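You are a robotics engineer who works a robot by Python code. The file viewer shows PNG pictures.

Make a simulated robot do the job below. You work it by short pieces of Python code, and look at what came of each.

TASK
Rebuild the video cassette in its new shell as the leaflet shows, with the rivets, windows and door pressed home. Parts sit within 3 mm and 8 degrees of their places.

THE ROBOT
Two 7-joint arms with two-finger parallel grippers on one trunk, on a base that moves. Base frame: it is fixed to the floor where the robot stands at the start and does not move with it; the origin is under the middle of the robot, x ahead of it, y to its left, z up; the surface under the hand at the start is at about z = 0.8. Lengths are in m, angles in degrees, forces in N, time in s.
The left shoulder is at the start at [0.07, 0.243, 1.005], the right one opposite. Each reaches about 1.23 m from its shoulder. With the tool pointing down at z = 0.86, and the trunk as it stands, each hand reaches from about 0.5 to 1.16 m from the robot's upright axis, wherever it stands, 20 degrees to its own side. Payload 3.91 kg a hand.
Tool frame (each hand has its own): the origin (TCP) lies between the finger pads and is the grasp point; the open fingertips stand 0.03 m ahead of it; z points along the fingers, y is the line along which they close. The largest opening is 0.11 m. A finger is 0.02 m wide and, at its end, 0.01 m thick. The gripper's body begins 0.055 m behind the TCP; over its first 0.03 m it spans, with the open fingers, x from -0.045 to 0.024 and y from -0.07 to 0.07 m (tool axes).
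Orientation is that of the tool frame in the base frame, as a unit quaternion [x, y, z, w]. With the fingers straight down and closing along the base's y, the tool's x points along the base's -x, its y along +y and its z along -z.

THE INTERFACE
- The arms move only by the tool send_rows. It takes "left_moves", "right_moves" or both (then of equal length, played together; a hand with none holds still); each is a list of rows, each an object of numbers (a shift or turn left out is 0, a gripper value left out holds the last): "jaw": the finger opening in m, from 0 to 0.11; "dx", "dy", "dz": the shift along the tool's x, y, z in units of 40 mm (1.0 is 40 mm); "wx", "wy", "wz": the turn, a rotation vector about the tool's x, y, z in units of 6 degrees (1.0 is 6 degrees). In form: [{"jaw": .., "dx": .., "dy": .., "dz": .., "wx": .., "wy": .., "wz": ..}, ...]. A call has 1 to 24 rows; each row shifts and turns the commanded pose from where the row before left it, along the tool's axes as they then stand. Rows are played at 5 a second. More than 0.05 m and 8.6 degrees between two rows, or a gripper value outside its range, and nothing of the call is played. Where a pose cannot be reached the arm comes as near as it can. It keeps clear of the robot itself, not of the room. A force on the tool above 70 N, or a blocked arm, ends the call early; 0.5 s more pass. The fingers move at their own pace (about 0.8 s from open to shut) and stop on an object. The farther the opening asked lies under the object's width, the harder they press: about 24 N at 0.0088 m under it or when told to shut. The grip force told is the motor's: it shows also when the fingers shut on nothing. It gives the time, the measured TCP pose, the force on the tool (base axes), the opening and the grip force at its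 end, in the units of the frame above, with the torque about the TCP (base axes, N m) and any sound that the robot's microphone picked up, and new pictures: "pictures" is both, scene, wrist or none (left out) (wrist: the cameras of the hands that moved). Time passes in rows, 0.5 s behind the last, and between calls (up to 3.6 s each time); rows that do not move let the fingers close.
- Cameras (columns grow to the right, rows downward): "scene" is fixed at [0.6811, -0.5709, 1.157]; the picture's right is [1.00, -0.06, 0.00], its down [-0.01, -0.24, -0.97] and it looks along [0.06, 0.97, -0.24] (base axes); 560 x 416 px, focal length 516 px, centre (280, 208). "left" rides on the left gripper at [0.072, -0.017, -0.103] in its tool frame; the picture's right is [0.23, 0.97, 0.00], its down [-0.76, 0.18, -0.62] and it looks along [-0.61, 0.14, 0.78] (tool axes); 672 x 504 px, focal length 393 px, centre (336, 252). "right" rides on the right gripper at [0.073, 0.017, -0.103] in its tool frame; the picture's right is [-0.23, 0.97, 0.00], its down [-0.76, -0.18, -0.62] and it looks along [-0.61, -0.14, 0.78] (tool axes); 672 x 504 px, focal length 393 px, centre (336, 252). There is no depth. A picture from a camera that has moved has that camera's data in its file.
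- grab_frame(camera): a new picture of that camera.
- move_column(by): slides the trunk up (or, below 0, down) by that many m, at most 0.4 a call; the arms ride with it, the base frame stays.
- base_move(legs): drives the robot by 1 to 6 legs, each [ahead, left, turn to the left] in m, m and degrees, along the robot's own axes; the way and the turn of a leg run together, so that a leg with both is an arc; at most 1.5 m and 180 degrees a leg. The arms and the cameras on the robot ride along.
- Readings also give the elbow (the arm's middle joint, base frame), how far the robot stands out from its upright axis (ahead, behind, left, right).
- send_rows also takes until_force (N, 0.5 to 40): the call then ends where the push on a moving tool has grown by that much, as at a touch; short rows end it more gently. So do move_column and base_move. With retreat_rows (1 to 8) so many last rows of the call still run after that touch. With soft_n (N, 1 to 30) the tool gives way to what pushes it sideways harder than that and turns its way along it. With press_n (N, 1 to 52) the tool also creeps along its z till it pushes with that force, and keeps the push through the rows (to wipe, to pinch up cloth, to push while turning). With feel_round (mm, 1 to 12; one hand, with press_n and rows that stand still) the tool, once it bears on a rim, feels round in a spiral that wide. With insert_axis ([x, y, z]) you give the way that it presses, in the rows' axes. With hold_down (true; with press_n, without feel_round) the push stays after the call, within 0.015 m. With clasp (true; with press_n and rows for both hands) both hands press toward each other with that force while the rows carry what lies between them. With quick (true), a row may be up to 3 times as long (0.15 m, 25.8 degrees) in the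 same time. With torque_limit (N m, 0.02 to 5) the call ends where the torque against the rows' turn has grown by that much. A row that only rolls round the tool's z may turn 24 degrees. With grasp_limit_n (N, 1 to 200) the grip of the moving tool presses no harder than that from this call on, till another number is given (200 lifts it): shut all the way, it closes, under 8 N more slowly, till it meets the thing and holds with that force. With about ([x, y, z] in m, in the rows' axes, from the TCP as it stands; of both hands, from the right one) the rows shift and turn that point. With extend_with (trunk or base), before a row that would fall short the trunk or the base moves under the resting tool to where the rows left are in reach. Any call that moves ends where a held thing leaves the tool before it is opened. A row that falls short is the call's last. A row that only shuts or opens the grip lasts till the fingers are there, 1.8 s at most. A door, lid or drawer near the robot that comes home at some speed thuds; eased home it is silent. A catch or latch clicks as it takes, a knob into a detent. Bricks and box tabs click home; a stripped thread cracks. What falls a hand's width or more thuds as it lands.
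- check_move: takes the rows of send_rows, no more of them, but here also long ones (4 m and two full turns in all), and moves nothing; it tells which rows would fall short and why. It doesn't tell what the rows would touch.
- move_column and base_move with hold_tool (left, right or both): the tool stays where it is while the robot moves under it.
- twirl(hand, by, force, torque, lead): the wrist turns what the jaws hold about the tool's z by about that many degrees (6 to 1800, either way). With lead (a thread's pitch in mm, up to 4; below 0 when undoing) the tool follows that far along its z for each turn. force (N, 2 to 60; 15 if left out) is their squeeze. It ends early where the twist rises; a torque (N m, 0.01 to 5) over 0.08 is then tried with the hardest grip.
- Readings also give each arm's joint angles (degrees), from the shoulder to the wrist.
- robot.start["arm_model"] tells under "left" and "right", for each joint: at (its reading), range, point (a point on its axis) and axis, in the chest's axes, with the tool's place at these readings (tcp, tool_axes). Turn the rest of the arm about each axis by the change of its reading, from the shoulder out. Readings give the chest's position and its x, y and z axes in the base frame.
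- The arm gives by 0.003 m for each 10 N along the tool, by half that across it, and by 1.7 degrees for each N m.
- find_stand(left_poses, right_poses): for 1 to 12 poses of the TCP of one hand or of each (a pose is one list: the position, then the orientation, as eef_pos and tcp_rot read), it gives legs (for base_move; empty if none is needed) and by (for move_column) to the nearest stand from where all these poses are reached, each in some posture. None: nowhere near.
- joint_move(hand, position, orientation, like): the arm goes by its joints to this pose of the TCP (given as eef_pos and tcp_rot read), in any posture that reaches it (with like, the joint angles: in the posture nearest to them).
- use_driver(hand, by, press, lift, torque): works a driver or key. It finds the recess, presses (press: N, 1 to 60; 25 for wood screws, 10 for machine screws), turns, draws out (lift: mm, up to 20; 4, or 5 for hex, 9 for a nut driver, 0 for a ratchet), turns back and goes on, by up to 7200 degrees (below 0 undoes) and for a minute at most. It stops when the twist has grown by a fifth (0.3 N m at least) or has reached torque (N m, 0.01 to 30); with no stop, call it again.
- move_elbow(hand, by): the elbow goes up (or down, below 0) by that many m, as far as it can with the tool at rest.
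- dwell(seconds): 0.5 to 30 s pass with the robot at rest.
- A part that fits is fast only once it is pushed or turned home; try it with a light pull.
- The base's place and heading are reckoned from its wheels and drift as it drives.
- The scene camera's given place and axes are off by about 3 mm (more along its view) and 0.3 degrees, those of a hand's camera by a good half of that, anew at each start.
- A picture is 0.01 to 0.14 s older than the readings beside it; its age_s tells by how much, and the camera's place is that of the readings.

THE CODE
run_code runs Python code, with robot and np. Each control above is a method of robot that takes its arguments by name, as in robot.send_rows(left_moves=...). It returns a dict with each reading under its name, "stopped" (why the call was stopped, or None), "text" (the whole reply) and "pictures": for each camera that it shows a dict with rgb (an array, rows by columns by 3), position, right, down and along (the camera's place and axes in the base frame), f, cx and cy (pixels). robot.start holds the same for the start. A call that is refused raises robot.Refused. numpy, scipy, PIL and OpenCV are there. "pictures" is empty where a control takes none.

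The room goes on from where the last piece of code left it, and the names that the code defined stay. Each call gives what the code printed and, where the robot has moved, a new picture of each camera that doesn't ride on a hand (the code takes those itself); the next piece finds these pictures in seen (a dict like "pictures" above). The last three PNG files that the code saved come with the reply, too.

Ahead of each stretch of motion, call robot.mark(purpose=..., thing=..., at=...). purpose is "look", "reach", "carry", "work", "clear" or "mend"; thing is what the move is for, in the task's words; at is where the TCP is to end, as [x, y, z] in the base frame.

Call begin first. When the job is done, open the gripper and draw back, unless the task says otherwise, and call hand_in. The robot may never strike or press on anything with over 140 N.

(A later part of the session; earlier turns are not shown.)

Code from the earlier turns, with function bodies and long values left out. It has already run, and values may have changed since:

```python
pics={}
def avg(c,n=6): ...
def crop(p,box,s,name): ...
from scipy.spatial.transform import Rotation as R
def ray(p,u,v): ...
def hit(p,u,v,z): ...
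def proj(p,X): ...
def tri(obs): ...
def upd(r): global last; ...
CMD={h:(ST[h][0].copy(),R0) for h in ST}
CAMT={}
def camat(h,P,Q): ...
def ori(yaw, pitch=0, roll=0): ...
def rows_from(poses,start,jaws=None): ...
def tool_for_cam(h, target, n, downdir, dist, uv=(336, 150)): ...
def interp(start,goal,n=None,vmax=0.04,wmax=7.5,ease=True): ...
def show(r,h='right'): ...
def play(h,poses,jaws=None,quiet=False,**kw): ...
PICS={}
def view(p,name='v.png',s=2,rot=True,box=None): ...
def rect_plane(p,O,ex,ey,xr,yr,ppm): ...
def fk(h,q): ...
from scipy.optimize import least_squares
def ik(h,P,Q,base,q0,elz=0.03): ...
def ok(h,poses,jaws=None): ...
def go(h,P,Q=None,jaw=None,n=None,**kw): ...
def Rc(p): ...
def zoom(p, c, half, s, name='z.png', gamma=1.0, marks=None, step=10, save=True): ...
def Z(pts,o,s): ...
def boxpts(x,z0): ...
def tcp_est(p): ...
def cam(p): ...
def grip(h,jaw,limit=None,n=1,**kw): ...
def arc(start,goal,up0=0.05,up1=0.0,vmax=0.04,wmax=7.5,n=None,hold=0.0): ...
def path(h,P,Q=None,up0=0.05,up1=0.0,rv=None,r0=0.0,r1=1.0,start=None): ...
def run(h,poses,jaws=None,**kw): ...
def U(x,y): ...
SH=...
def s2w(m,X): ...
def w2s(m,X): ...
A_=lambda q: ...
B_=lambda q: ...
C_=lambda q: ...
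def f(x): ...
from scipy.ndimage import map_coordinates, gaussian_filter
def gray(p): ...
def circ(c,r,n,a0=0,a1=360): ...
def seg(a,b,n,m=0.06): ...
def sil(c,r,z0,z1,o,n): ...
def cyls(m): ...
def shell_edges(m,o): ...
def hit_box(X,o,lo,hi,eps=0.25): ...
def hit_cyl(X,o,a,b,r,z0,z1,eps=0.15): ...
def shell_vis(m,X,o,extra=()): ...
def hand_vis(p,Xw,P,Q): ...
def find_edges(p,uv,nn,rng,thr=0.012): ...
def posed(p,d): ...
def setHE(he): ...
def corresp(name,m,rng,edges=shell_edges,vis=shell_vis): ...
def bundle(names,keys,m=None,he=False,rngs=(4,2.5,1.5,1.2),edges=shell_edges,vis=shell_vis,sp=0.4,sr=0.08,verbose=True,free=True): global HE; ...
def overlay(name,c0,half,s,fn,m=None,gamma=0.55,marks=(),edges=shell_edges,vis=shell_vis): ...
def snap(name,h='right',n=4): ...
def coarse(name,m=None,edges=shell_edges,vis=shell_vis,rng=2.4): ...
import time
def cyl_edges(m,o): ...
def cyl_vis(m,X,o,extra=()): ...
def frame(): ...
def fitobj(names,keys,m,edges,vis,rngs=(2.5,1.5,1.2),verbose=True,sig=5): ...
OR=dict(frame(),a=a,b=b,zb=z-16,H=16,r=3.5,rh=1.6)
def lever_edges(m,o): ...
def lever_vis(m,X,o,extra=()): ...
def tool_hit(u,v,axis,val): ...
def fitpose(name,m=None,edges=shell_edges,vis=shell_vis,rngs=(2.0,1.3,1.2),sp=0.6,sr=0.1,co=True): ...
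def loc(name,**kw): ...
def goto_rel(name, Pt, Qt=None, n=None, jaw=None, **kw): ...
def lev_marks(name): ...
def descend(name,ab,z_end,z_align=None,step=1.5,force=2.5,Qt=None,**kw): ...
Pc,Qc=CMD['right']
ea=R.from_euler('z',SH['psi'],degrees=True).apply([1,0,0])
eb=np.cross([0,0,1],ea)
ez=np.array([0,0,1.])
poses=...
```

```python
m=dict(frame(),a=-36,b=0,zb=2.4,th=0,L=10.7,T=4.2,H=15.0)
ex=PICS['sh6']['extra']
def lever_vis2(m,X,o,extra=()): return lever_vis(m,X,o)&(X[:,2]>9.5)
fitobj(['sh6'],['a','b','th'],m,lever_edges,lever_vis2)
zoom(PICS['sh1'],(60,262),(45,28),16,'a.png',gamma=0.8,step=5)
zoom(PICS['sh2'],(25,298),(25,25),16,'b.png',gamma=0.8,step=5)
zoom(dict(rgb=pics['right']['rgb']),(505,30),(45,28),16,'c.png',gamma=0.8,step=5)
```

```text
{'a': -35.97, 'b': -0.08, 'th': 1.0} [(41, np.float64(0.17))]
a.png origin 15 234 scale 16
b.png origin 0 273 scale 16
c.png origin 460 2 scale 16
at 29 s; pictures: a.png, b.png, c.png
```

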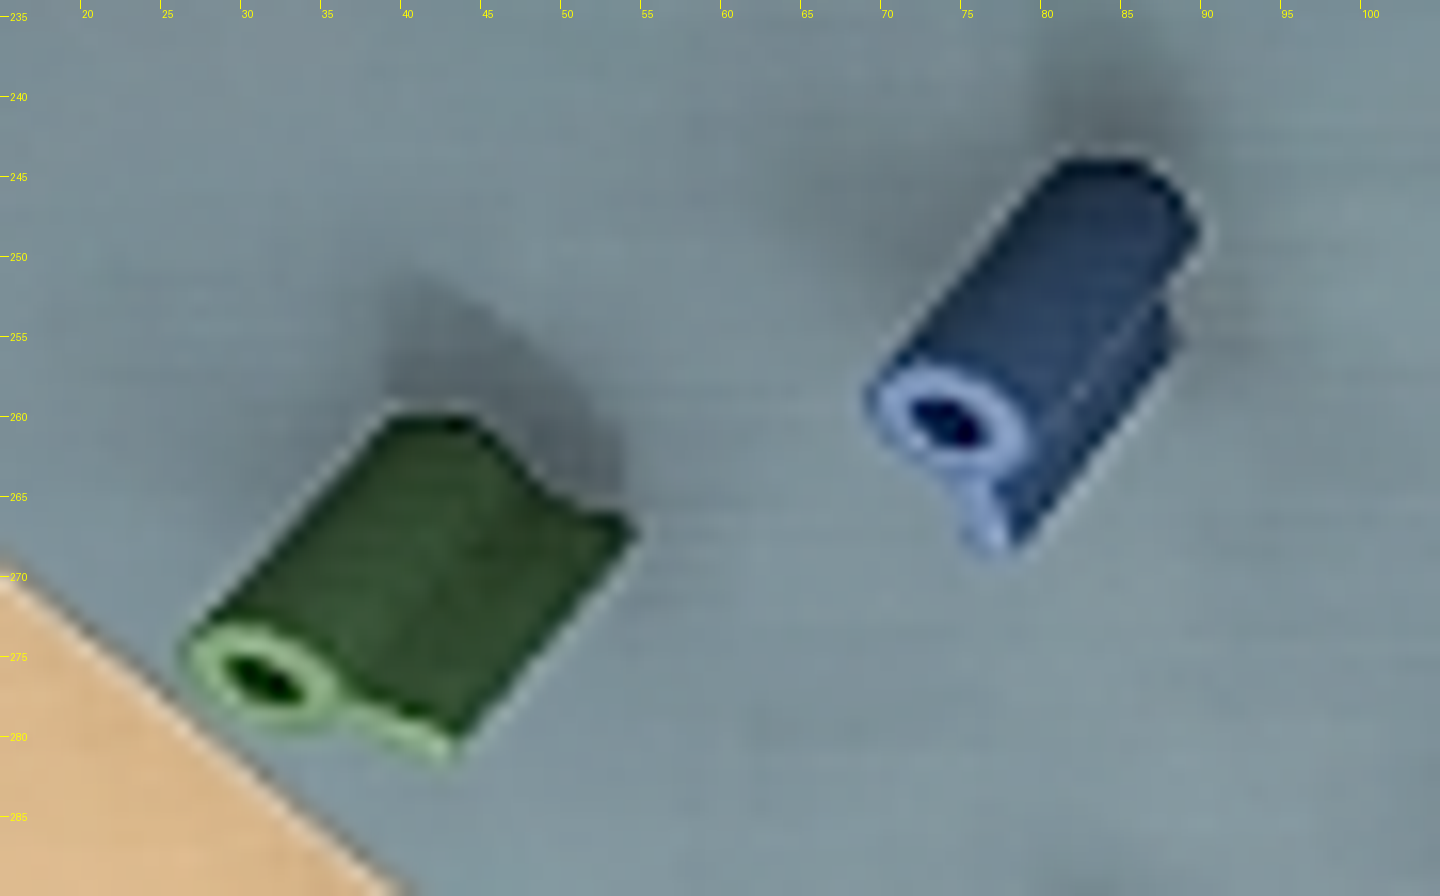

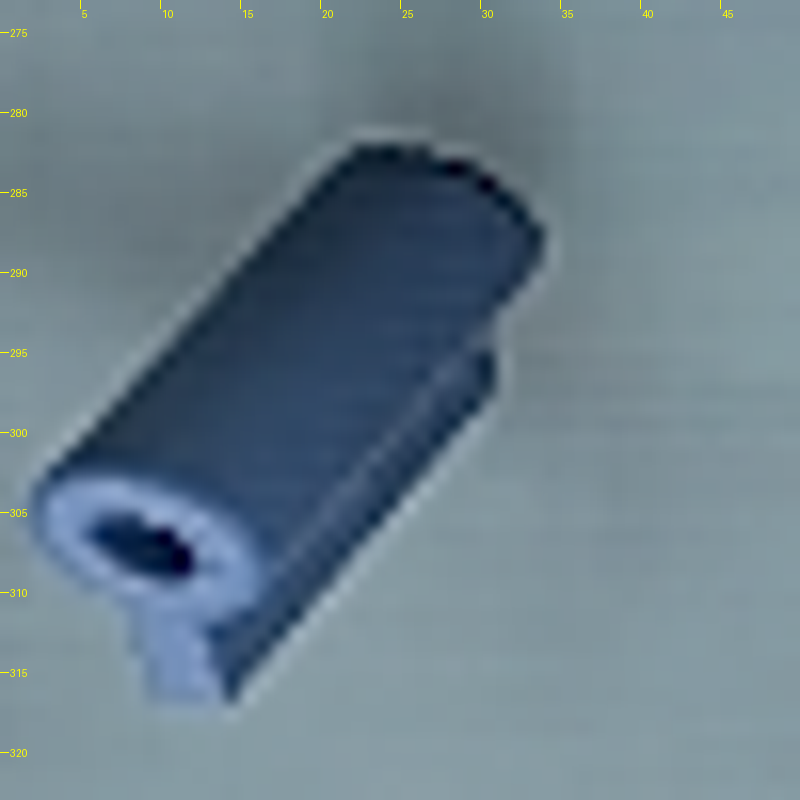

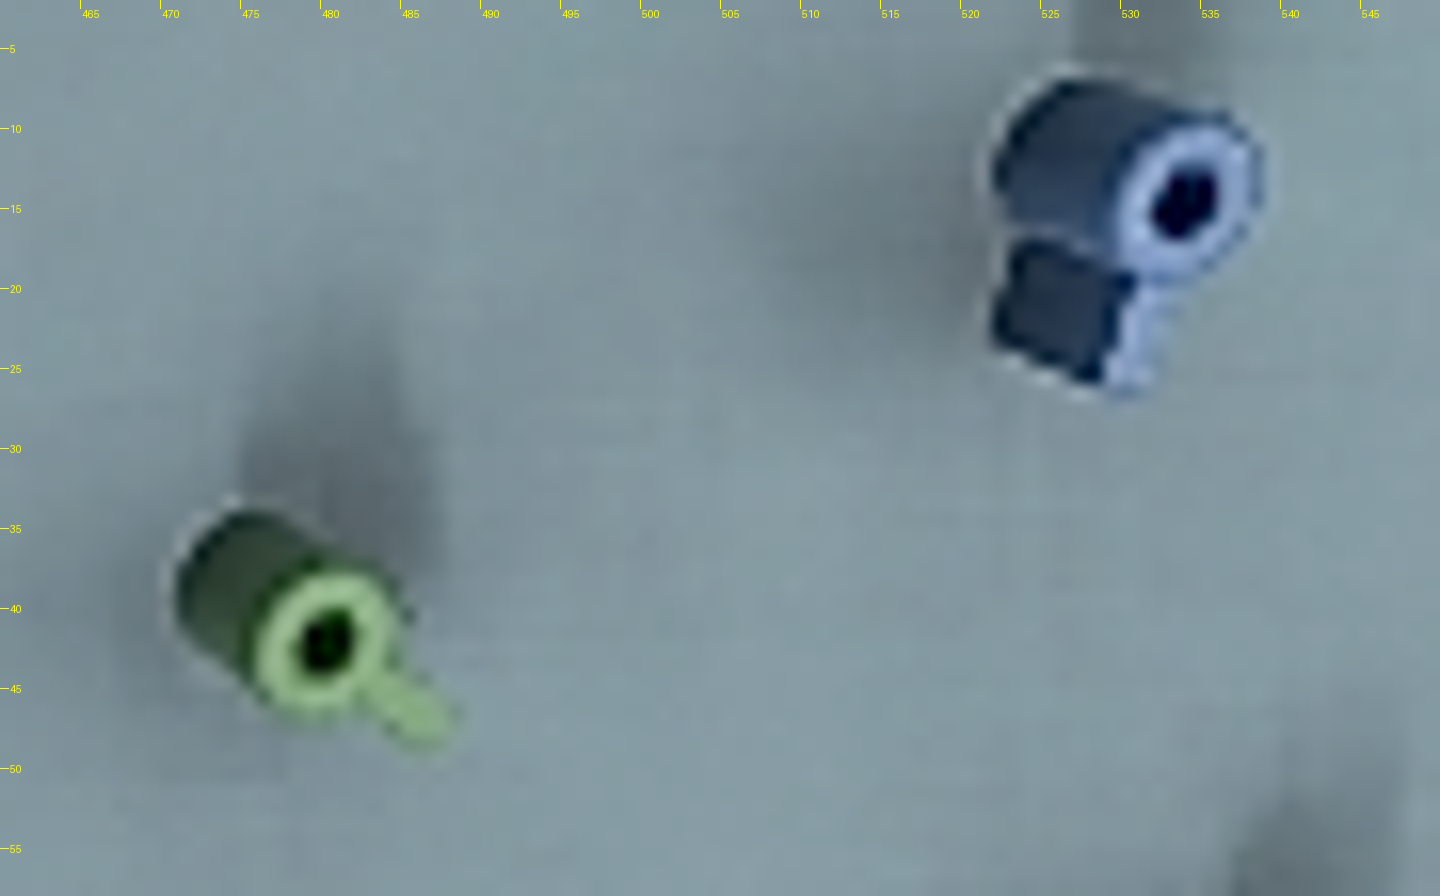

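```python
def pawl_edges(m,o):
    X,T=cyl_edges(m,o)
    a=np.radians(m['th']); ex=np.array([np.cos(a),np.sin(a),0]); ey=np.array([-np.sin(a),np.cos(a),0]); c=np.array([m['a'],m['b'],m['zb']]); E=[(X,T)]
    for z in (m['tz'],m['H']):
        k=np.array([0,0,z])
        for sg in (1,-1): E.append(seg(c+k+ex*m['r']+sg*ey*m['tt'],c+k+ex*m['tl']+sg*ey*m['tt'],8,0.12))
        E.append(seg(c+k+ex*m['tl']-ey*m['tt'],c+k+ex*m['tl']+ey*m['tt'],2,0.3))
    for sg in (1,-1): E.append(seg(c+ex*m['tl']+sg*ey*m['tt']+[0,0,m['tz']],c+ex*m['tl']+sg*ey*m['tt']+[0,0,m['H']],8,0.12))
    return np.vstack([e[0] for e in E]),np.vstack([e[1] for e in E])
def pawl_vis(m,X,o,extra=()):
    Rr=R.from_euler('z',m['th'],degrees=True).inv(); c=np.array([m['a'],m['b'],m['zb']]); Y=Rr.apply(X-c)
    return cyl_vis(m,X,o)&~hit_box(Y,Rr.apply(o-c),(2,-m['tt'],m['tz']),(m['tl'],m['tt'],m['H']),0.05)&~((Y[:,0]>2.5)&(Y[:,0]<3.6)&(np.abs(Y[:,1])<m['tt']+0.3))
def shit(name,uv,z): return w2s(SH,hit(cam(PICS[name]),uv[0],uv[1],(SH['z0']+z)/1000))[0]
PW={}
for nm,h,t in [('blue',(948,422),(990,545)),('green',(265,680),(455,750))]:
    A=shit('sh1',Z(h,(15,234),16),15.5);B=shit('sh1',Z(t,(15,234),16),15.5); print(A,B)
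    m=dict(frame(),a=A[0],b=A[1],zb=-0.4,H=16,r=3.5,rh=1.45,th=np.degrees(np.arctan2(*(B-A)[1::-1])),tl=9.2,tt=1.0,tz=1.5)
    fitobj(['sh1','sh2'] if nm=='blue' else ['sh1'],['a','b','H','r','rh','th','tl','tt','tz'],m,pawl_edges,pawl_vis); PW[nm]=m
    print(nm,s2w(m,[m['a'],m['b'],0]),m['th']+SH['psi'])
c0=dict(pics['right'])
for h,t in [((1186,203),(1125,392)),((327,641),(443,733))]:
    A=hit(c0,*Z(h,(460,2),16),0.823);B=hit(c0,*Z(t,(460,2),16),0.823); print(A,np.degrees(np.arctan2(*(B-A)[1::-1])))
RO={'orange':OR}
for nm,uv in [('g1',U(1227,131)),('g2',U(1331,97)),('white',U(1430,64))]:
    A=shit('sh1',uv,15.5); m=dict(frame(),a=A[0],b=A[1],zb=-0.4,H=16,r=3.5,rh=1.45); fitobj(['sh1'],['a','b','H','r','rh'],m,cyl_edges,cyl_vis); RO[nm]=m; print(nm,s2w(m,[m['a'],m['b'],0]))
overlay('sh1',(60,262),(45,28),16,'a.png',PW['green'],0.8,edges=pawl_edges,vis=pawl_vis)
overlay('sh2',(25,298),(25,25),16,'b.png',PW['blue'],0.8,edges=pawl_edges,vis=pawl_vis)
```

```text
[   9.8928 -187.7476   15.5   ] [  16.4776 -191.6766   15.5   ]
{'a': 9.89, 'b': -187.59, 'H': 15.99, 'r': 3.48, 'rh': 1.45, 'th': -31.71, 'tl': 8.01, 'tt': 1.21, 'tz': 0.3} [(103, np.float64(0.12)), (95, np.float64(0.08))]
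blue [[0.6518 0.2167 0.8077]] -17.939811673288546
[  10.0095 -230.5619   15.5   ] [  16.8943 -225.7798   15.5   ]
{'a': 10.05, 'b': -230.62, 'H': 15.87, 'r': 3.62, 'rh': 1.46, 'th': 43.41, 'tl': 8.85, 'tt': 0.0, 'tz': 0.08} [(114, np.float64(0.08))]
green [[0.6622 0.1749 0.8077]] 57.17159797215068
[0.6473 0.2197 0.823 ] -16.566806824345427
[0.6576 0.1779 0.823 ] 45.43523950686324
{'a': 54.78, 'b': -144.63, 'H': 15.75, 'r': 3.76, 'rh': 1.46} [(86, np.float64(0.13))]
g1 [[0.6852 0.2691 0.8077]]
{'a': 54.84, 'b': -187.69, 'H': 15.46, 'r': 3.82, 'rh': 1.46} [(85, np.float64(0.11))]
g2 [[0.6955 0.2273 0.8077]]
{'a': 54.6, 'b': -230.02, 'H': 16.33, 'r': 3.54, 'rh': 1.3} [(76, np.float64(0.13))]
white [[0.7053 0.1861 0.8077]]
a.png origin 15 234 scale 16
b.png origin 0 273 scale 16
at 29 s; pictures: a.png, b.png
```

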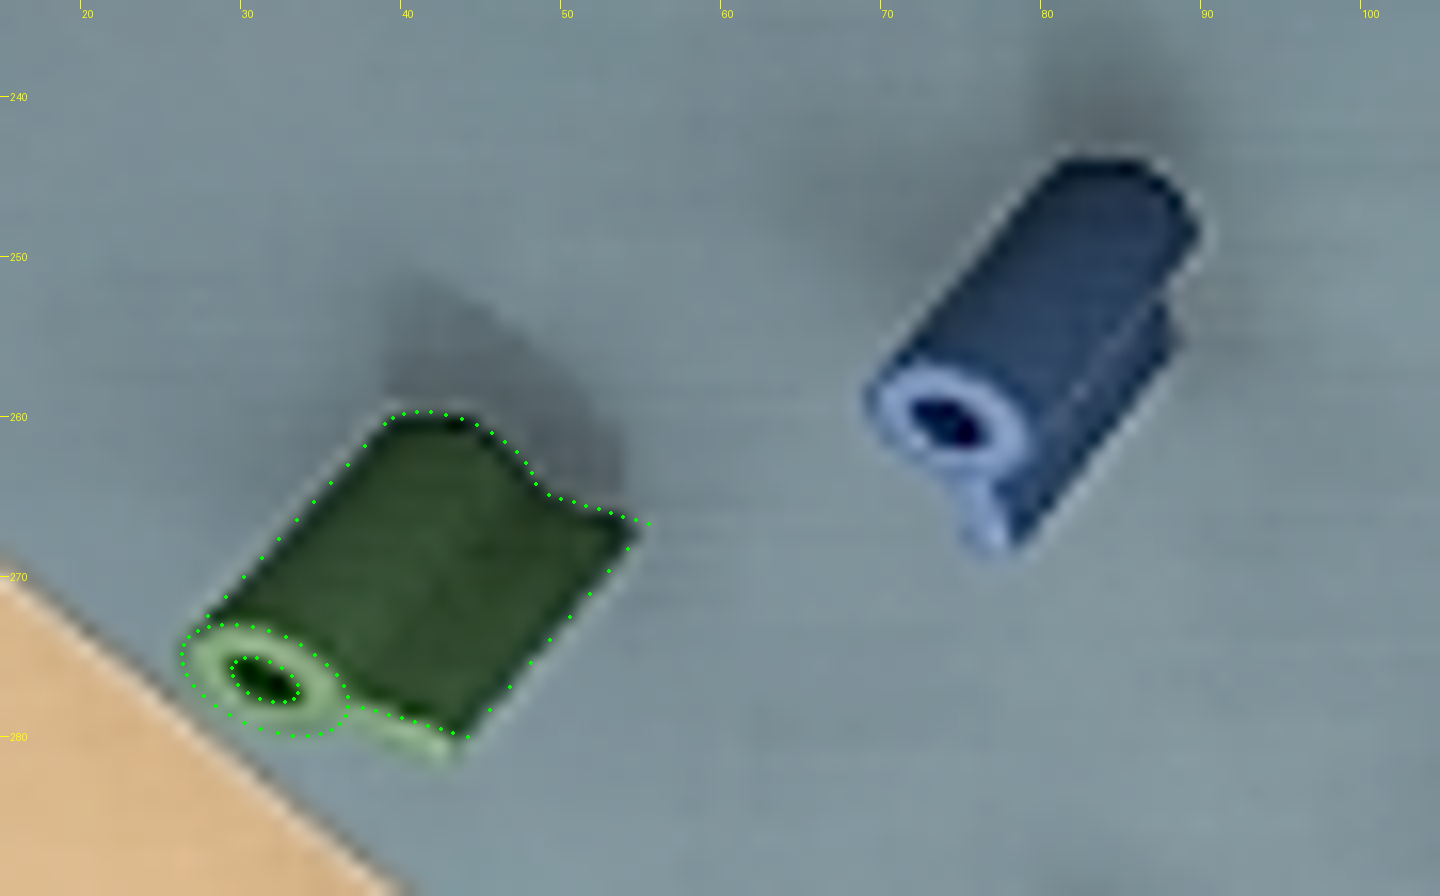

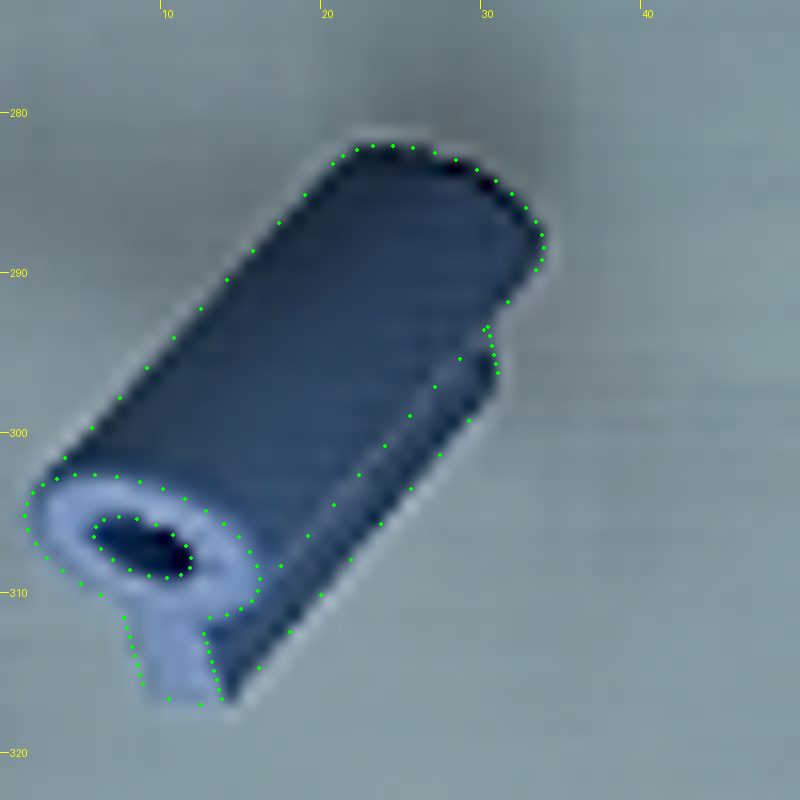

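```python
PW['green'].update(th=32,tl=8.0,tt=1.2,tz=0.2,r=3.5,H=16)
m=PW['blue']; Qb=ori(SH['psi']+m['th'])
robot.mark(purpose='reach',thing='blue pawl',at=s2w(SH,[m['a'],m['b'],40])[0].tolist())
poses=path('right',s2w(SH,[m['a'],m['b'],58])[0],Qb,up0=0.012,up1=0.02); print(len(poses))
r=run('right',poses,jaws=0.018)
def part_in(name,m,edges,vis,keys=('a','b'),rng=3.0):
    p=PICS[name]; p.setdefault('d',np.zeros(6)); d0=p['d'].copy()
    sc,(dx,dy)=coarse(name,m,edges,vis,rng); p['d']=d0; p['pose']=posed(p,d0)
    mm=dict(m); sh=R.from_euler('z',m['psi'],degrees=True).inv().apply([-dx,-dy,0]); mm['a']+=sh[0]; mm['b']+=sh[1]
    fitobj([name],list(keys),mm,edges,vis,rngs=(1.8,1.2,1.2))
    P,Q=p['pose']; t=Q.inv().apply(s2w(mm,[mm['a'],mm['b'],mm['zb']])[0]-P)*1000
    print('base in tool',t.round(2),'tcp-cmd',((P-p['cmd'][0])*1000).round(2)); return mm,t
def ov(name,m,edges,vis,fn='a.png',half=30,s=14,gamma=0.8):
    c=proj(cam(PICS[name]),s2w(m,[m['a'],m['b'],m['zb']+m.get('H',0)/2]))[0]; overlay(name,c,half,s,fn,m,gamma,edges=edges,vis=vis)
snap('bl1'); mm,t=part_in('bl1',m,pawl_edges,pawl_vis,('a','b','th'))
ov('bl1',mm,pawl_edges,pawl_vis); view(PICS['bl1'],'b.png',2,box=(0,0,672,340))
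```

```text
6
t 30.8 stopped None pos [0.6509, 0.2155, 0.8649] rot [0.157, 0.988, 0.002, 0.0] F [-0.2, -0.1, 0.4] T [0.01, -0.04, 0.0] w 0.0179 gf 0.1
    ["right joints allow a turn about the tool's z of: [230.0, -110.0]"]
{'a': 8.76, 'b': -188.81, 'th': -29.71} [(104, np.float64(0.33))]
base in tool [ 0.78 -0.68 57.86] tcp-cmd [ 0.15 -1.22 -0.54]
a.png origin 300 131 scale 14
at 31 s; pictures: scene, a.png, b.png
```

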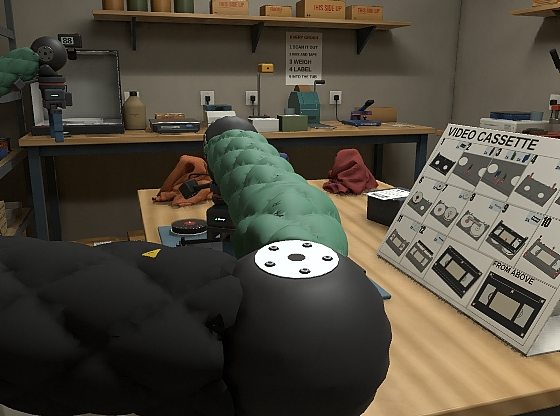

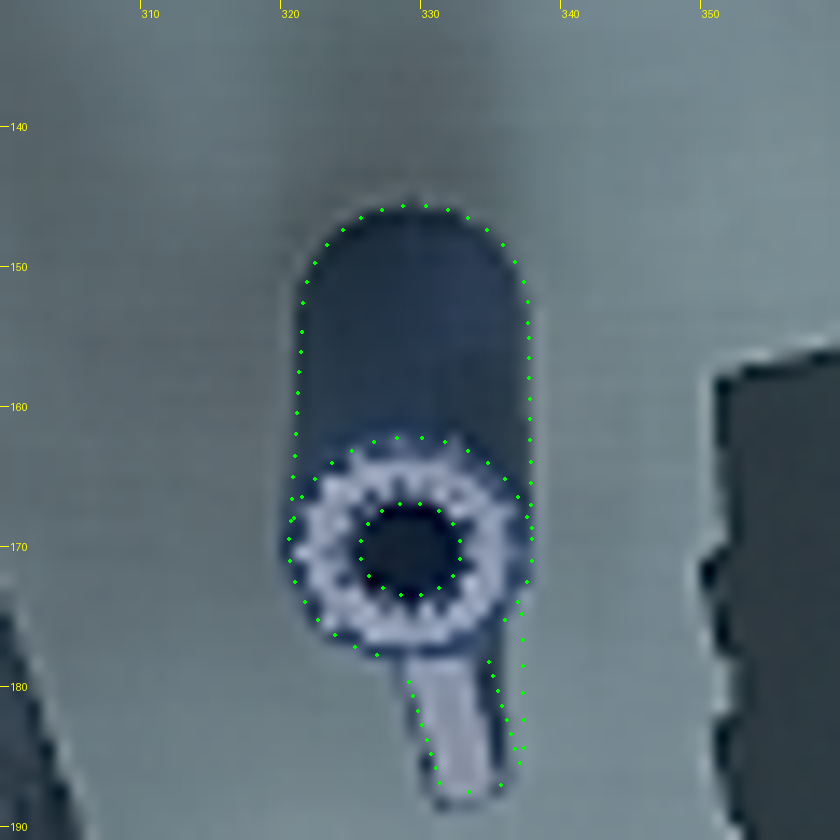

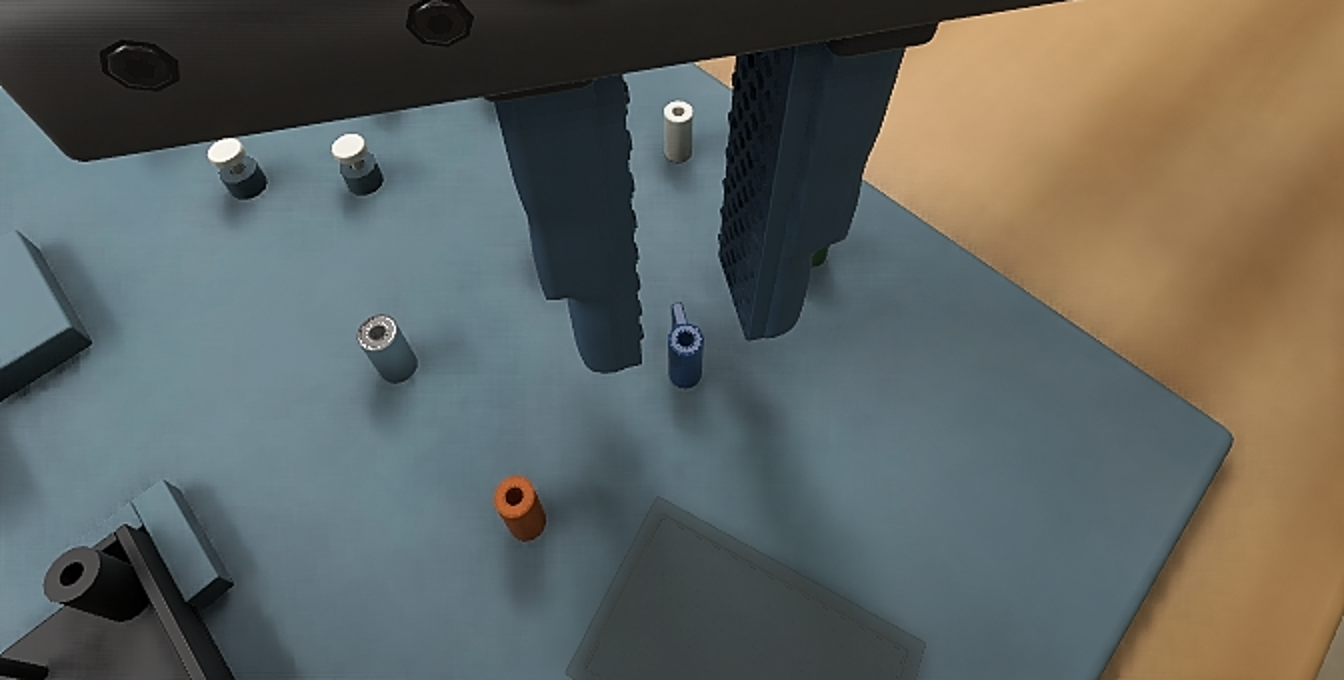

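```python
Y0=-0.27
Pt=s2w(mm,[mm['a'],mm['b'],40.3])[0]-Qb.apply([0,Y0/1000,0])
r=goto_rel('bl1',Pt,None,n=3,jaw=0.013)
snap('bl2'); m2,t=part_in('bl2',dict(mm,th=-32.5),pawl_edges,pawl_vis,('a','b'))
ov('bl2',m2,pawl_edges,pawl_vis)
```

```text
t 31.6 stopped None pos [0.65, 0.2164, 0.8497] rot [0.157, 0.988, 0.001, 0.0] F [0.4, -0.1, 1.1] T [-0.03, -0.04, 0.02] w 0.013 gf 0.1
    ["right joints allow a turn about the tool's z of: [230.0, -110.0]"]
{'a': 8.96, 'b': -188.39} [(57, np.float64(0.24))]
base in tool [-0.84  0.15 41.85] tcp-cmd [-0.7  -0.94  0.61]
a.png origin 302 153 scale 14
at 32 s; pictures: scene, a.png
```

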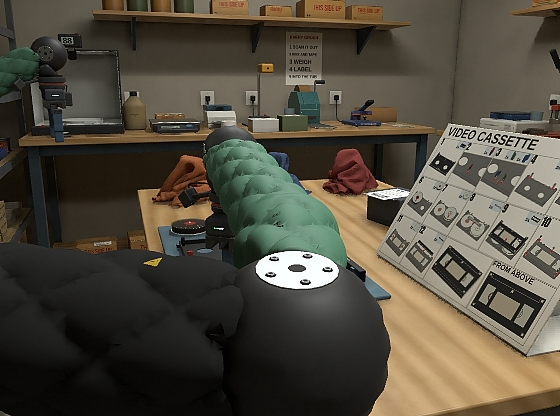

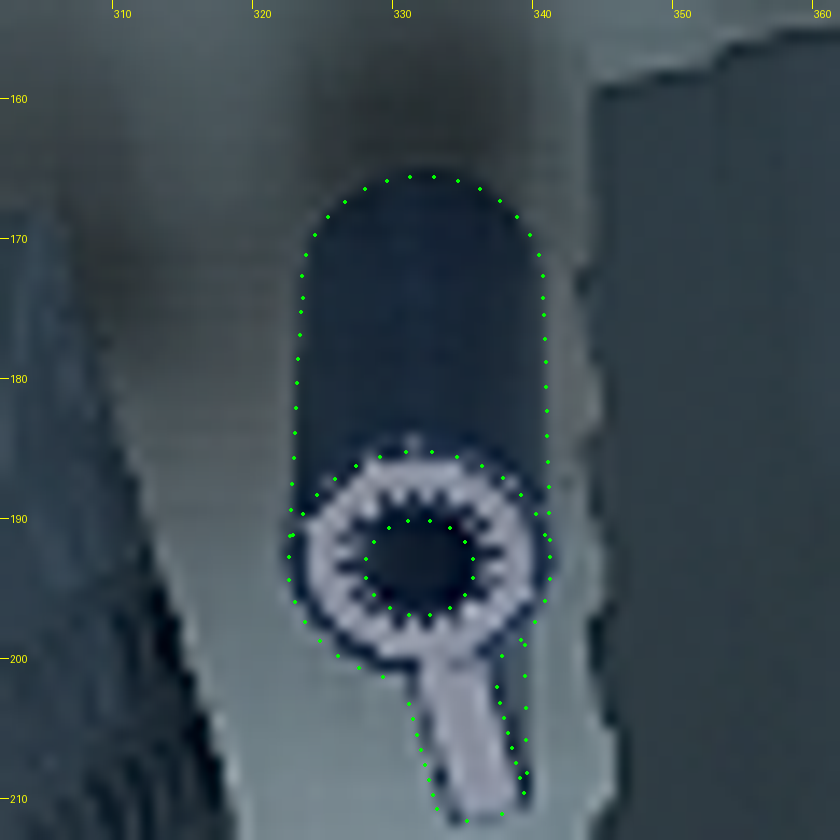

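```python
r=grip('right',0.0,limit=15)
snap('bl3')
PARTS=['blue','green','orange','g1','g2','white']
for k in PARTS:
    m=PW.get(k) or RO[k]; SH[k+'_a']=m['a']; SH[k+'_b']=m['b']
SH.update(pr=3.55,pH=16.0,prh=1.5,pzb=-0.3,gr=3.8)
def partm(m,k): return dict(frame(),a=m[k+'_a'],b=m[k+'_b'],zb=m['pzb'],H=m['pH'],r=m['gr'] if k in('g1','g2') else m['pr'],rh=m['prh'])
def map_edges(m,o):
    E=[shell_edges(m,o)]+[cyl_edges(partm(m,k),o) for k in PARTS]
    return np.vstack([e[0] for e in E]),np.vstack([e[1] for e in E])
def map_vis(m,X,o,extra=()):
    n=len(X)-100*len(PARTS); ab=[e[1] for e in extra if e[0]=='absent']; v=[shell_vis(m,X[:n],o,[e for e in extra if e[0]!='absent'])]
    for i,k in enumerate(PARTS):
        x=X[n+100*i:n+100*i+100]; pm=partm(m,k)
        if k in PW: pm.update(th=-32 if k=='blue' else 32,tl=8.3,tt=1.8,tz=0); vv=pawl_vis(pm,x,o)
        else: vv=cyl_vis(pm,x,o)
        v.append(vv&(k not in ab))
    return np.concatenate(v)
for n in ['bl1','bl2','bl3']:
    if n=='bl3': PICS[n]['extra']=PICS[n]['extra']+[('absent','blue')]
    PICS[n]['d']=np.zeros(6); print(coarse(n,SH,map_edges,map_vis))
t0=time.time()
PK=[k+s for k in PARTS for s in ('_a','_b')]
bundle(['sh1','sh2','bl1','bl2','bl3'],PK+['pr','pH','prh','pzb','gr'],edges=map_edges,vis=map_vis,rngs=(2,1.2)); print(time.time()-t0)
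overlay('bl3',(336,160),(336,160),2,'a.png',edges=map_edges,vis=map_vis,gamma=0.8)
zoom(PICS['bl3'],(331,183),30,14,'b.png',gamma=0.6)
```

```text
t 32.6 stopped None pos [0.6501, 0.2165, 0.8492] rot [0.158, 0.987, -0.001, 0.001] F [-0.8, 0.2, 0.1] T [0.0, -0.03, -0.02] w 0.0057 gf 13.4
    ["right joints allow a turn about the tool's z of: [230.0, -110.0]"]
(np.float64(18.044939746614183), (np.float64(0.8999999999999981), np.float64(1.4999999999999978)))
(np.float64(12.404518940288165), (np.float64(0.8999999999999981), np.float64(0.8999999999999981)))
(np.float64(11.725338978961634), (np.float64(1.7999999999999976), np.float64(0.5999999999999983)))
sh1 1022 med 0.13 d [-0.07 -0.84 -0.3  -0.1  -0.03 -0.07] tcp-cmd [ 1.63 -0.76  0.99]
sh2 555 med 0.12 d [-0.03  0.59  0.61 -0.05 -0.01  0.01] tcp-cmd [ 0.79 -0.85  0.29]
bl1 383 med 0.16 d [ 0.96  1.15 -0.37  0.03 -0.03  0.16] tcp-cmd [ 1.11 -0.07 -0.9 ]
bl2 255 med 0.17 d [ 0.65  0.72  0.46  0.05 -0.01 -0.1 ] tcp-cmd [-0.04 -0.22  1.07]
bl3 225 med 0.19 d [ 1.56  0.32  0.04  0.03  0.02 -0.06] tcp-cmd [ 0.68 -0.2   0.57]
{'blue_a': 9.98, 'blue_b': -187.96, 'green_a': 10.02, 'green_b': -230.89, 'orange_a': 9.93, 'orange_b': -144.85, 'g1_a': 54.93, 'g1_b': -144.87, 'g2_a': 54.81, 'g2_b': -187.84, 'white_a': 54.89, 'white_b': -230.96, 'pr': 3.54, 'pH': 15.93, 'prh': 1.54, 'pzb': -0.49, 'gr': 3.88}
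42.00644516944885
a.png origin 0 0 scale 2
b.png origin 301 153 scale 14
at 33 s; pictures: scene, a.png, b.png
```

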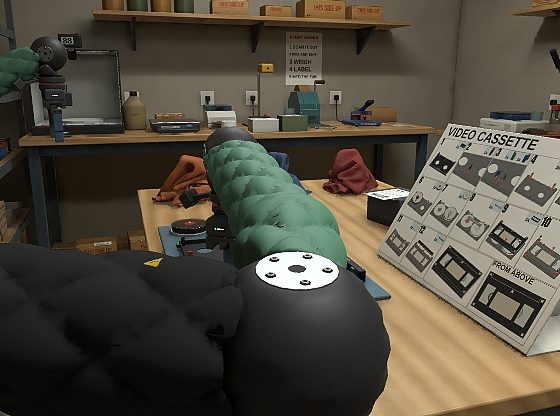

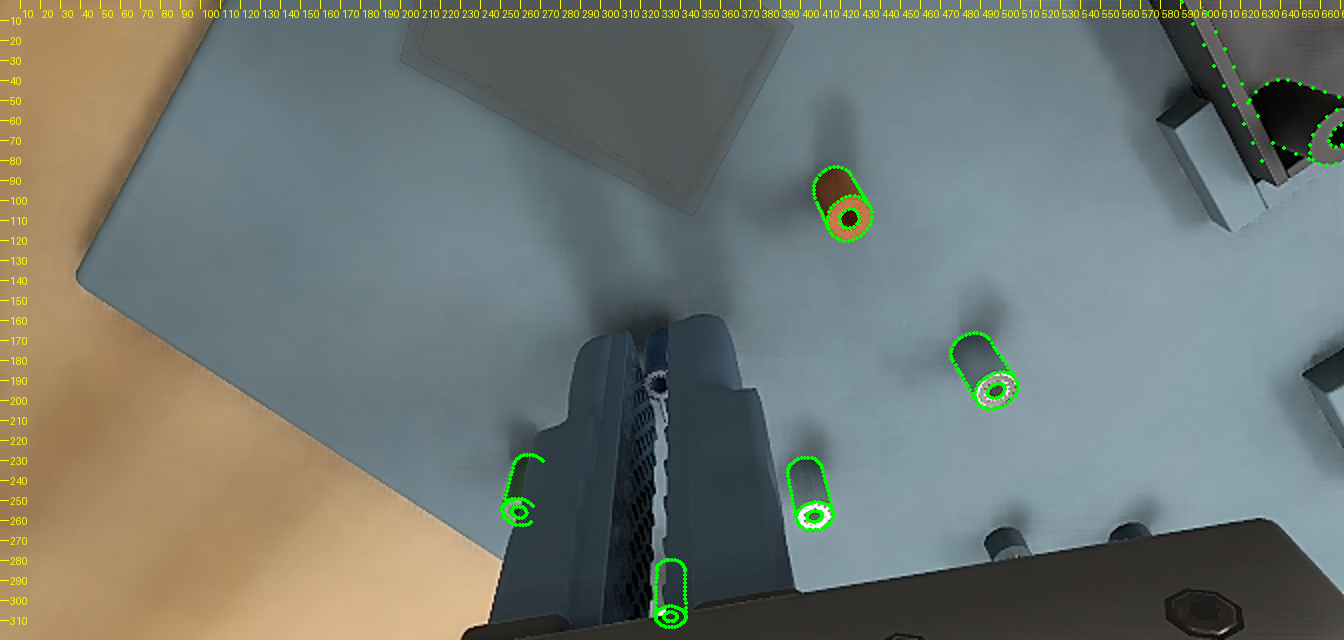

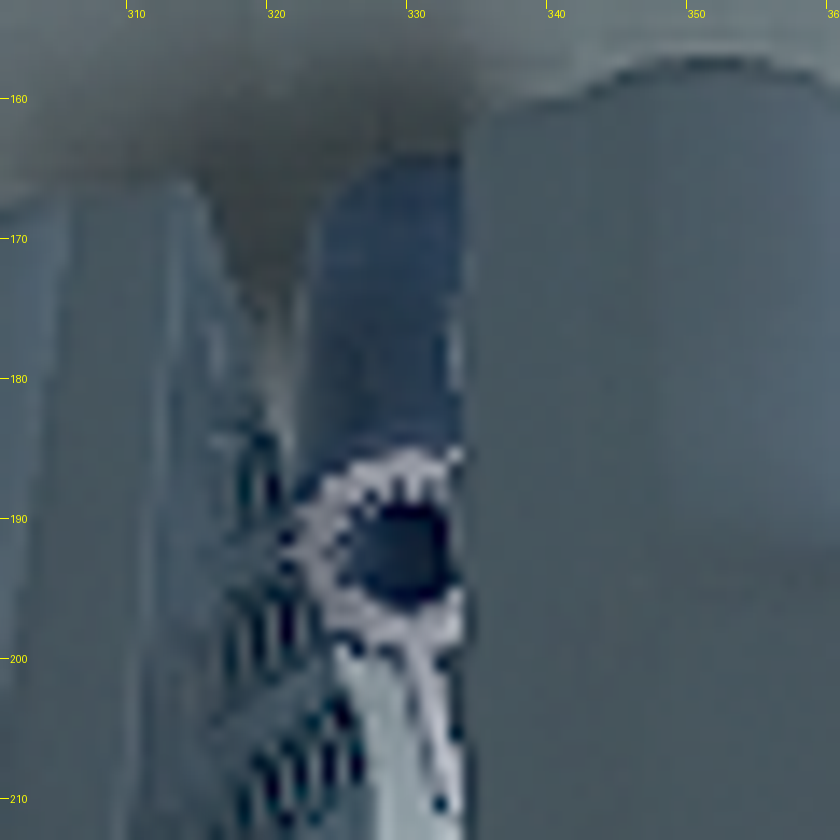

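```python
P,Q=PICS['bl3']['pose']; ZB=(w2s(SH,P)[0][2]+0.4); print('base z in tool',ZB)
HELD=[((-10,-4,24),(4.5,4,ZB+1))]
robot.mark(purpose='carry',thing='blue pawl',at=s2w(SH,[SH['Ak'],SH['Bk'],49])[0].tolist())
OFF=np.array([0.6,-0.5,0.4])/1000
Pt=s2w(SH,[SH['Ak'],SH['Bk'],16.3+5+ZB])[0]-Qb.apply([-0.0003,-0.0002,0])-OFF
poses=path('right',Pt,Qb,up0=0.05,up1=0.025); print(len(poses),[round(w2s(SH,q[0])[0][2]-ZB) for q in poses])
r=run('right',poses)
loc('bl4')
r=robot.dwell(seconds=0.5); upd(r); loc('bl5')
overlay('bl5',(331,170),(40,40),12,'b.png',gamma=0.55)
```

```text
base z in tool 41.81081252050253
7 [22, 40, 44, 45, 43, 38, 21]
t 34.5 stopped None pos [0.555, 0.4011, 0.872] rot [0.157, 0.988, 0.002, 0.0] F [1.7, -0.5, -0.3] T [-0.02, 0.01, -0.01] w 0.0058 gf 13.1
    ["right joints allow a turn about the tool's z of: [220.0, -120.0]"]
bl4 n 362 med 0.12 d [ 0.56 -0.52 -0.61 -0.14 -0.04 -0.08] | tcp(shell) [-39.53  13.87  63.92] rot [-0.09 -0.03 31.88] | tcp-cmd [-0.29 -0.64  1.21]
bl5 n 361 med 0.11 d [ 0.42 -0.66 -0.51 -0.09 -0.06 -0.06] | tcp(shell) [-39.69  14.07  63.98] rot [-0.13 -0.05 31.86] | tcp-cmd [-0.49 -0.49  1.27]
b.png origin 291 130 scale 12
at 35 s; pictures: scene, b.png
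```

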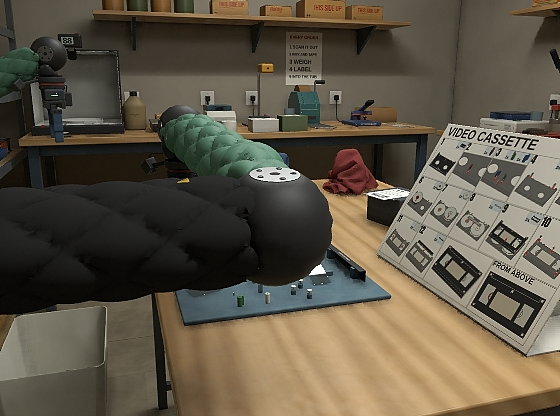

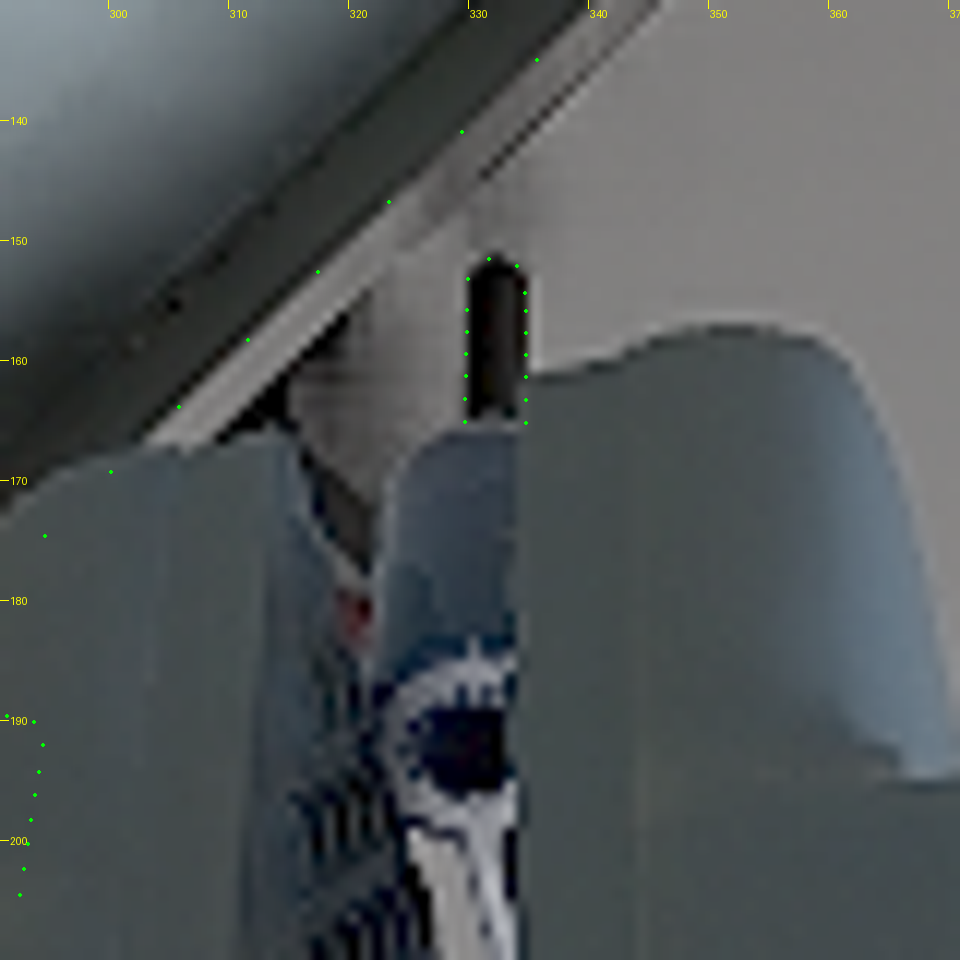

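```python
def colgrad_edges(p,uv,nn,rng):
    if 'c3' not in p: p['c3']=[gaussian_filter(np.sqrt(p['rgb'][...,k].astype(np.float32)/255+0.02),0.6) for k in range(3)]
    t=np.arange(-rng-1,rng+1.01,0.25); pts=uv[:,None]+nn[:,None]*t[None,:,None]-0.5
    pr=np.stack([map_coordinates(g,[pts[...,1],pts[...,0]],order=1) for g in p['c3']],-1)
    gr=np.linalg.norm(pr[:,4:]-pr[:,:-4],axis=-1)/1.7; tc=t[2:-2]; wgt=np.exp(-0.5*(tc/(rng*0.9))**2)
    lm=np.zeros_like(gr,bool); lm[:,1:-1]=(gr[:,1:-1]>=gr[:,:-2])&(gr[:,1:-1]>=gr[:,2:])
    sc=np.where(lm,gr*wgt,0); i=np.clip(sc.argmax(1),2,len(tc)-3); ar=np.arange(len(uv))
    a,b,c=gr[ar,i-2],gr[ar,i],gr[ar,i+2]; den=a-2*b+c
    off=np.where(den<-1e-6,0.5*(a-c)/np.minimum(den,-1e-6),0).clip(-1,1)*0.5
    return tc[i]+off,np.where(sc.max(1)>0,b,0)
def held_pts(x,zb,H,r,rh):
    # x: base x,y ; top x,y  (tool mm)
    B=np.array([x[0],x[1],zb]); T=np.array([x[2],x[3],zb-H]); ax=(T-B)/np.linalg.norm(T-B); T=B+ax*H
    o=CAMT['right'][0]*1000; d=o-B; d-=ax*(d@ax); d/=np.linalg.norm(d); q=np.cross(ax,d); Xs=[];Ts=[]
    def ring(c,rr,angs):
        a=np.radians(angs)[:,None]; Xs.append(c+rr*(np.cos(a)*d+np.sin(a)*q)); Ts.append(-np.sin(a)*d+np.cos(a)*q)
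    ring(B,r,np.linspace(-85,85,24)); ring(T,rh,np.linspace(0,360,20,endpoint=False)); ring(T,r,np.linspace(-130,130,24))
    for sg in (1,-1):
        t=np.linspace(0.05,0.62,10)[:,None]; Xs.append(B+(T-B)*t+sg*r*q); Ts.append(np.tile(ax,(10,1)))
    return np.vstack(Xs),np.vstack(Ts)
def inhand(name,x0,zb,H=15.95,r=3.52,rh=1.52,fn=None,rngs=(2.2,1.4,1.1),gamma=0.55):
    p=PICS[name]; CT=camat('right',np.zeros(3),R.identity()); x=np.array(x0,float); o=CAMT['right'][0]*1000; w=p['w']*500
    for rng in rngs:
        X,T=held_pts(x,zb,H,r,rh); uv=proj(CT,X/1000); t=proj(CT,(X+0.1*T)/1000)-uv; t/=np.linalg.norm(t,axis=1)[:,None]; nn=np.c_[-t[:,1],t[:,0]]
        v=~hit_box(X,o,(-10,w-0.1,-40),(10,w+12,30.4),0)
        off,st=colgrad_edges(p,uv,nn,rng); v&=st>0.015; tg=uv+nn*off[:,None]; ww=np.clip(st/0.05,0.3,1)
        def er(x): return ((proj(CT,held_pts(x,zb,H,r,rh)[0]/1000)-tg)*nn).sum(1)[v]
        def f(x): e=er(x)/0.3; return ww[v]*np.sign(e)*np.sqrt(np.log1p(e*e))
        x=least_squares(f,x).x
    print(name,'base',x[:2].round(2),'top',x[2:].round(2),'n',v.sum(),'med',np.median(np.abs(er(x))).round(2))
    if fn:
        uv=proj(CT,held_pts(x,zb,H,r,rh)[0]/1000); zoom(p,uv.mean(0),30,15,fn,gamma=gamma,marks=[(uv[v],(0,255,0)),(tg[v],(255,0,0))])
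    return x
for n,fn in [('bl2',None),('bl3','a.png'),('bl4',None),('bl5','b.png')]: xb=inhand(n,[-0.5,-0.2,-0.5,-0.3],ZB,fn=fn)
```

```text
bl2 base [-0.67  0.15] top [-1.03  0.14] n 86 med 0.21
bl3 base [-0.1   0.48] top [-0.75 -0.22] n 41 med 0.15
a.png origin 302 152 scale 15
bl4 base [-0.87 -0.36] top [-0.67 -0.32] n 39 med 0.36
bl5 base [-0.87 -0.28] top [-0.56 -0.43] n 45 med 0.2
b.png origin 301 153 scale 15
at 35 s; pictures: a.png, b.png
```

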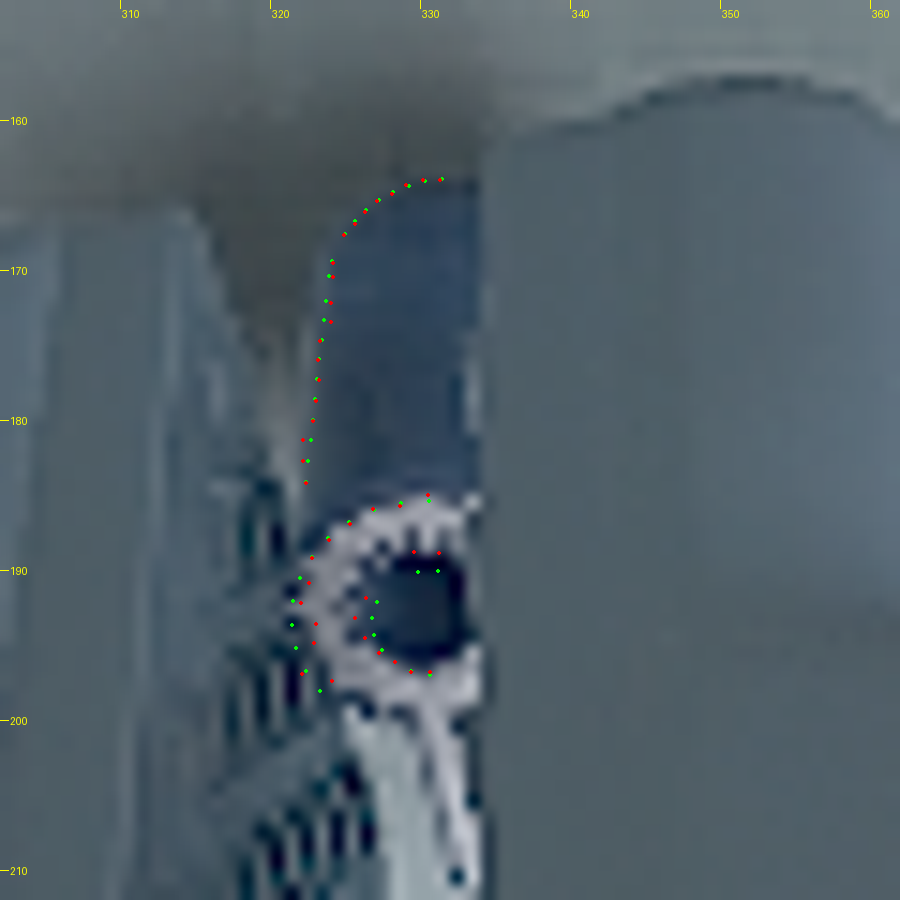

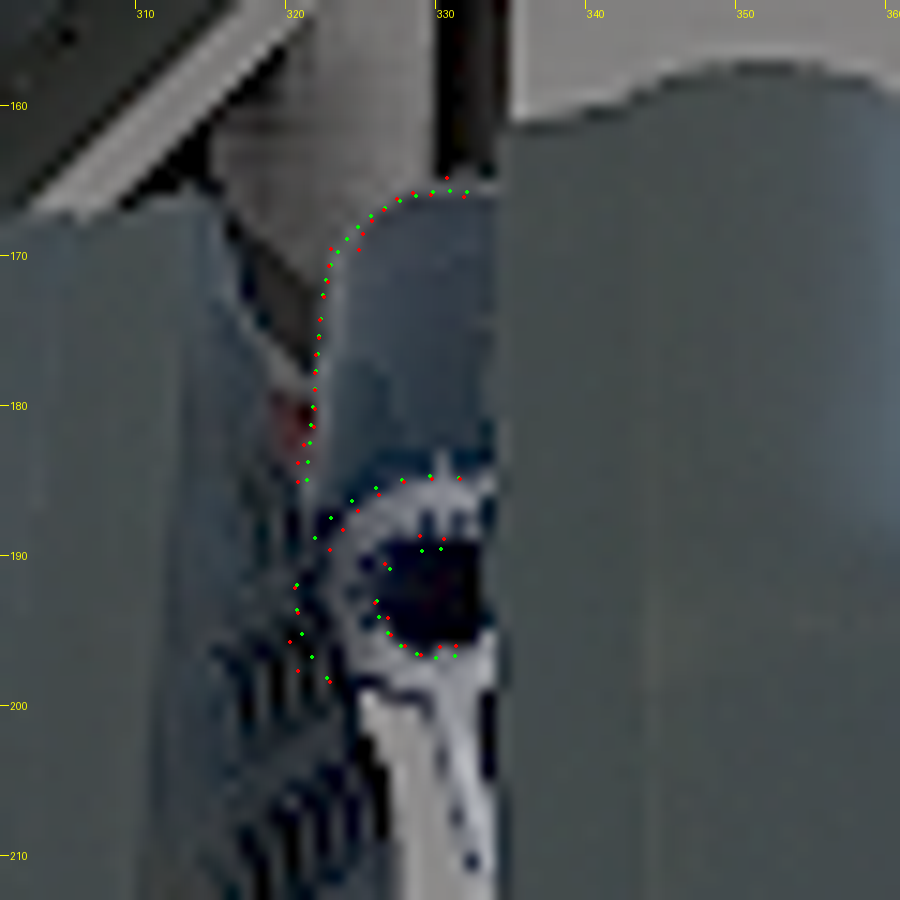

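```python
def foot(name,base):
    P,Q=PICS[name]['pose']; return w2s(SH,P+Q.apply(np.array(base)/1000))[0]
def tcp_ab(name,base,pin):
    P,Q=PICS[name]['pose']; return np.array(pin)-(foot(name,base)-w2s(SH,P)[0])[:2]
base=(-0.75,-0.25,ZB); pin=(SH['Ak'],SH['Bk'])
ab=tcp_ab('bl5',base,pin); print(ab,foot('bl5',base))
r=goto_rel('bl5',s2w(SH,[ab[0],ab[1],16.3+1.2+ZB])[0],None,n=3)
loc('bl6'); print('foot',foot('bl6',base),'pin',pin)
xb=inhand('bl6',[-0.8,-0.3,-0.6,-0.3],ZB,fn='b.png')
```

```text
[-39.0474  14.0021] [-39.1225  13.5382  22.1659]
t 36.0 stopped None pos [0.5562, 0.4, 0.8664] rot [0.157, 0.988, 0.002, 0.0] F [-0.4, 0.2, 0.0] T [0.01, -0.03, -0.03] w 0.0058 gf 14.1
    ["right joints allow a turn about the tool's z of: [220.0, -120.0]"]
bl6 n 353 med 0.13 d [ 0.16  0.97 -0.14 -0.07 -0.01 -0.02] | tcp(shell) [-38.54  13.91  58.71] rot [-0.15 -0.05 31.87] | tcp-cmd [ 0.03 -0.46  0.66]
foot [-37.9721  13.3967  16.8966] pin (np.float64(-38.4838599385199), np.float64(13.472444495544432))
bl6 base [-0.54 -0.12] top [-0.55 -0.4 ] n 44 med 0.2
b.png origin 301 153 scale 15
at 36 s; pictures: scene, b.png
```

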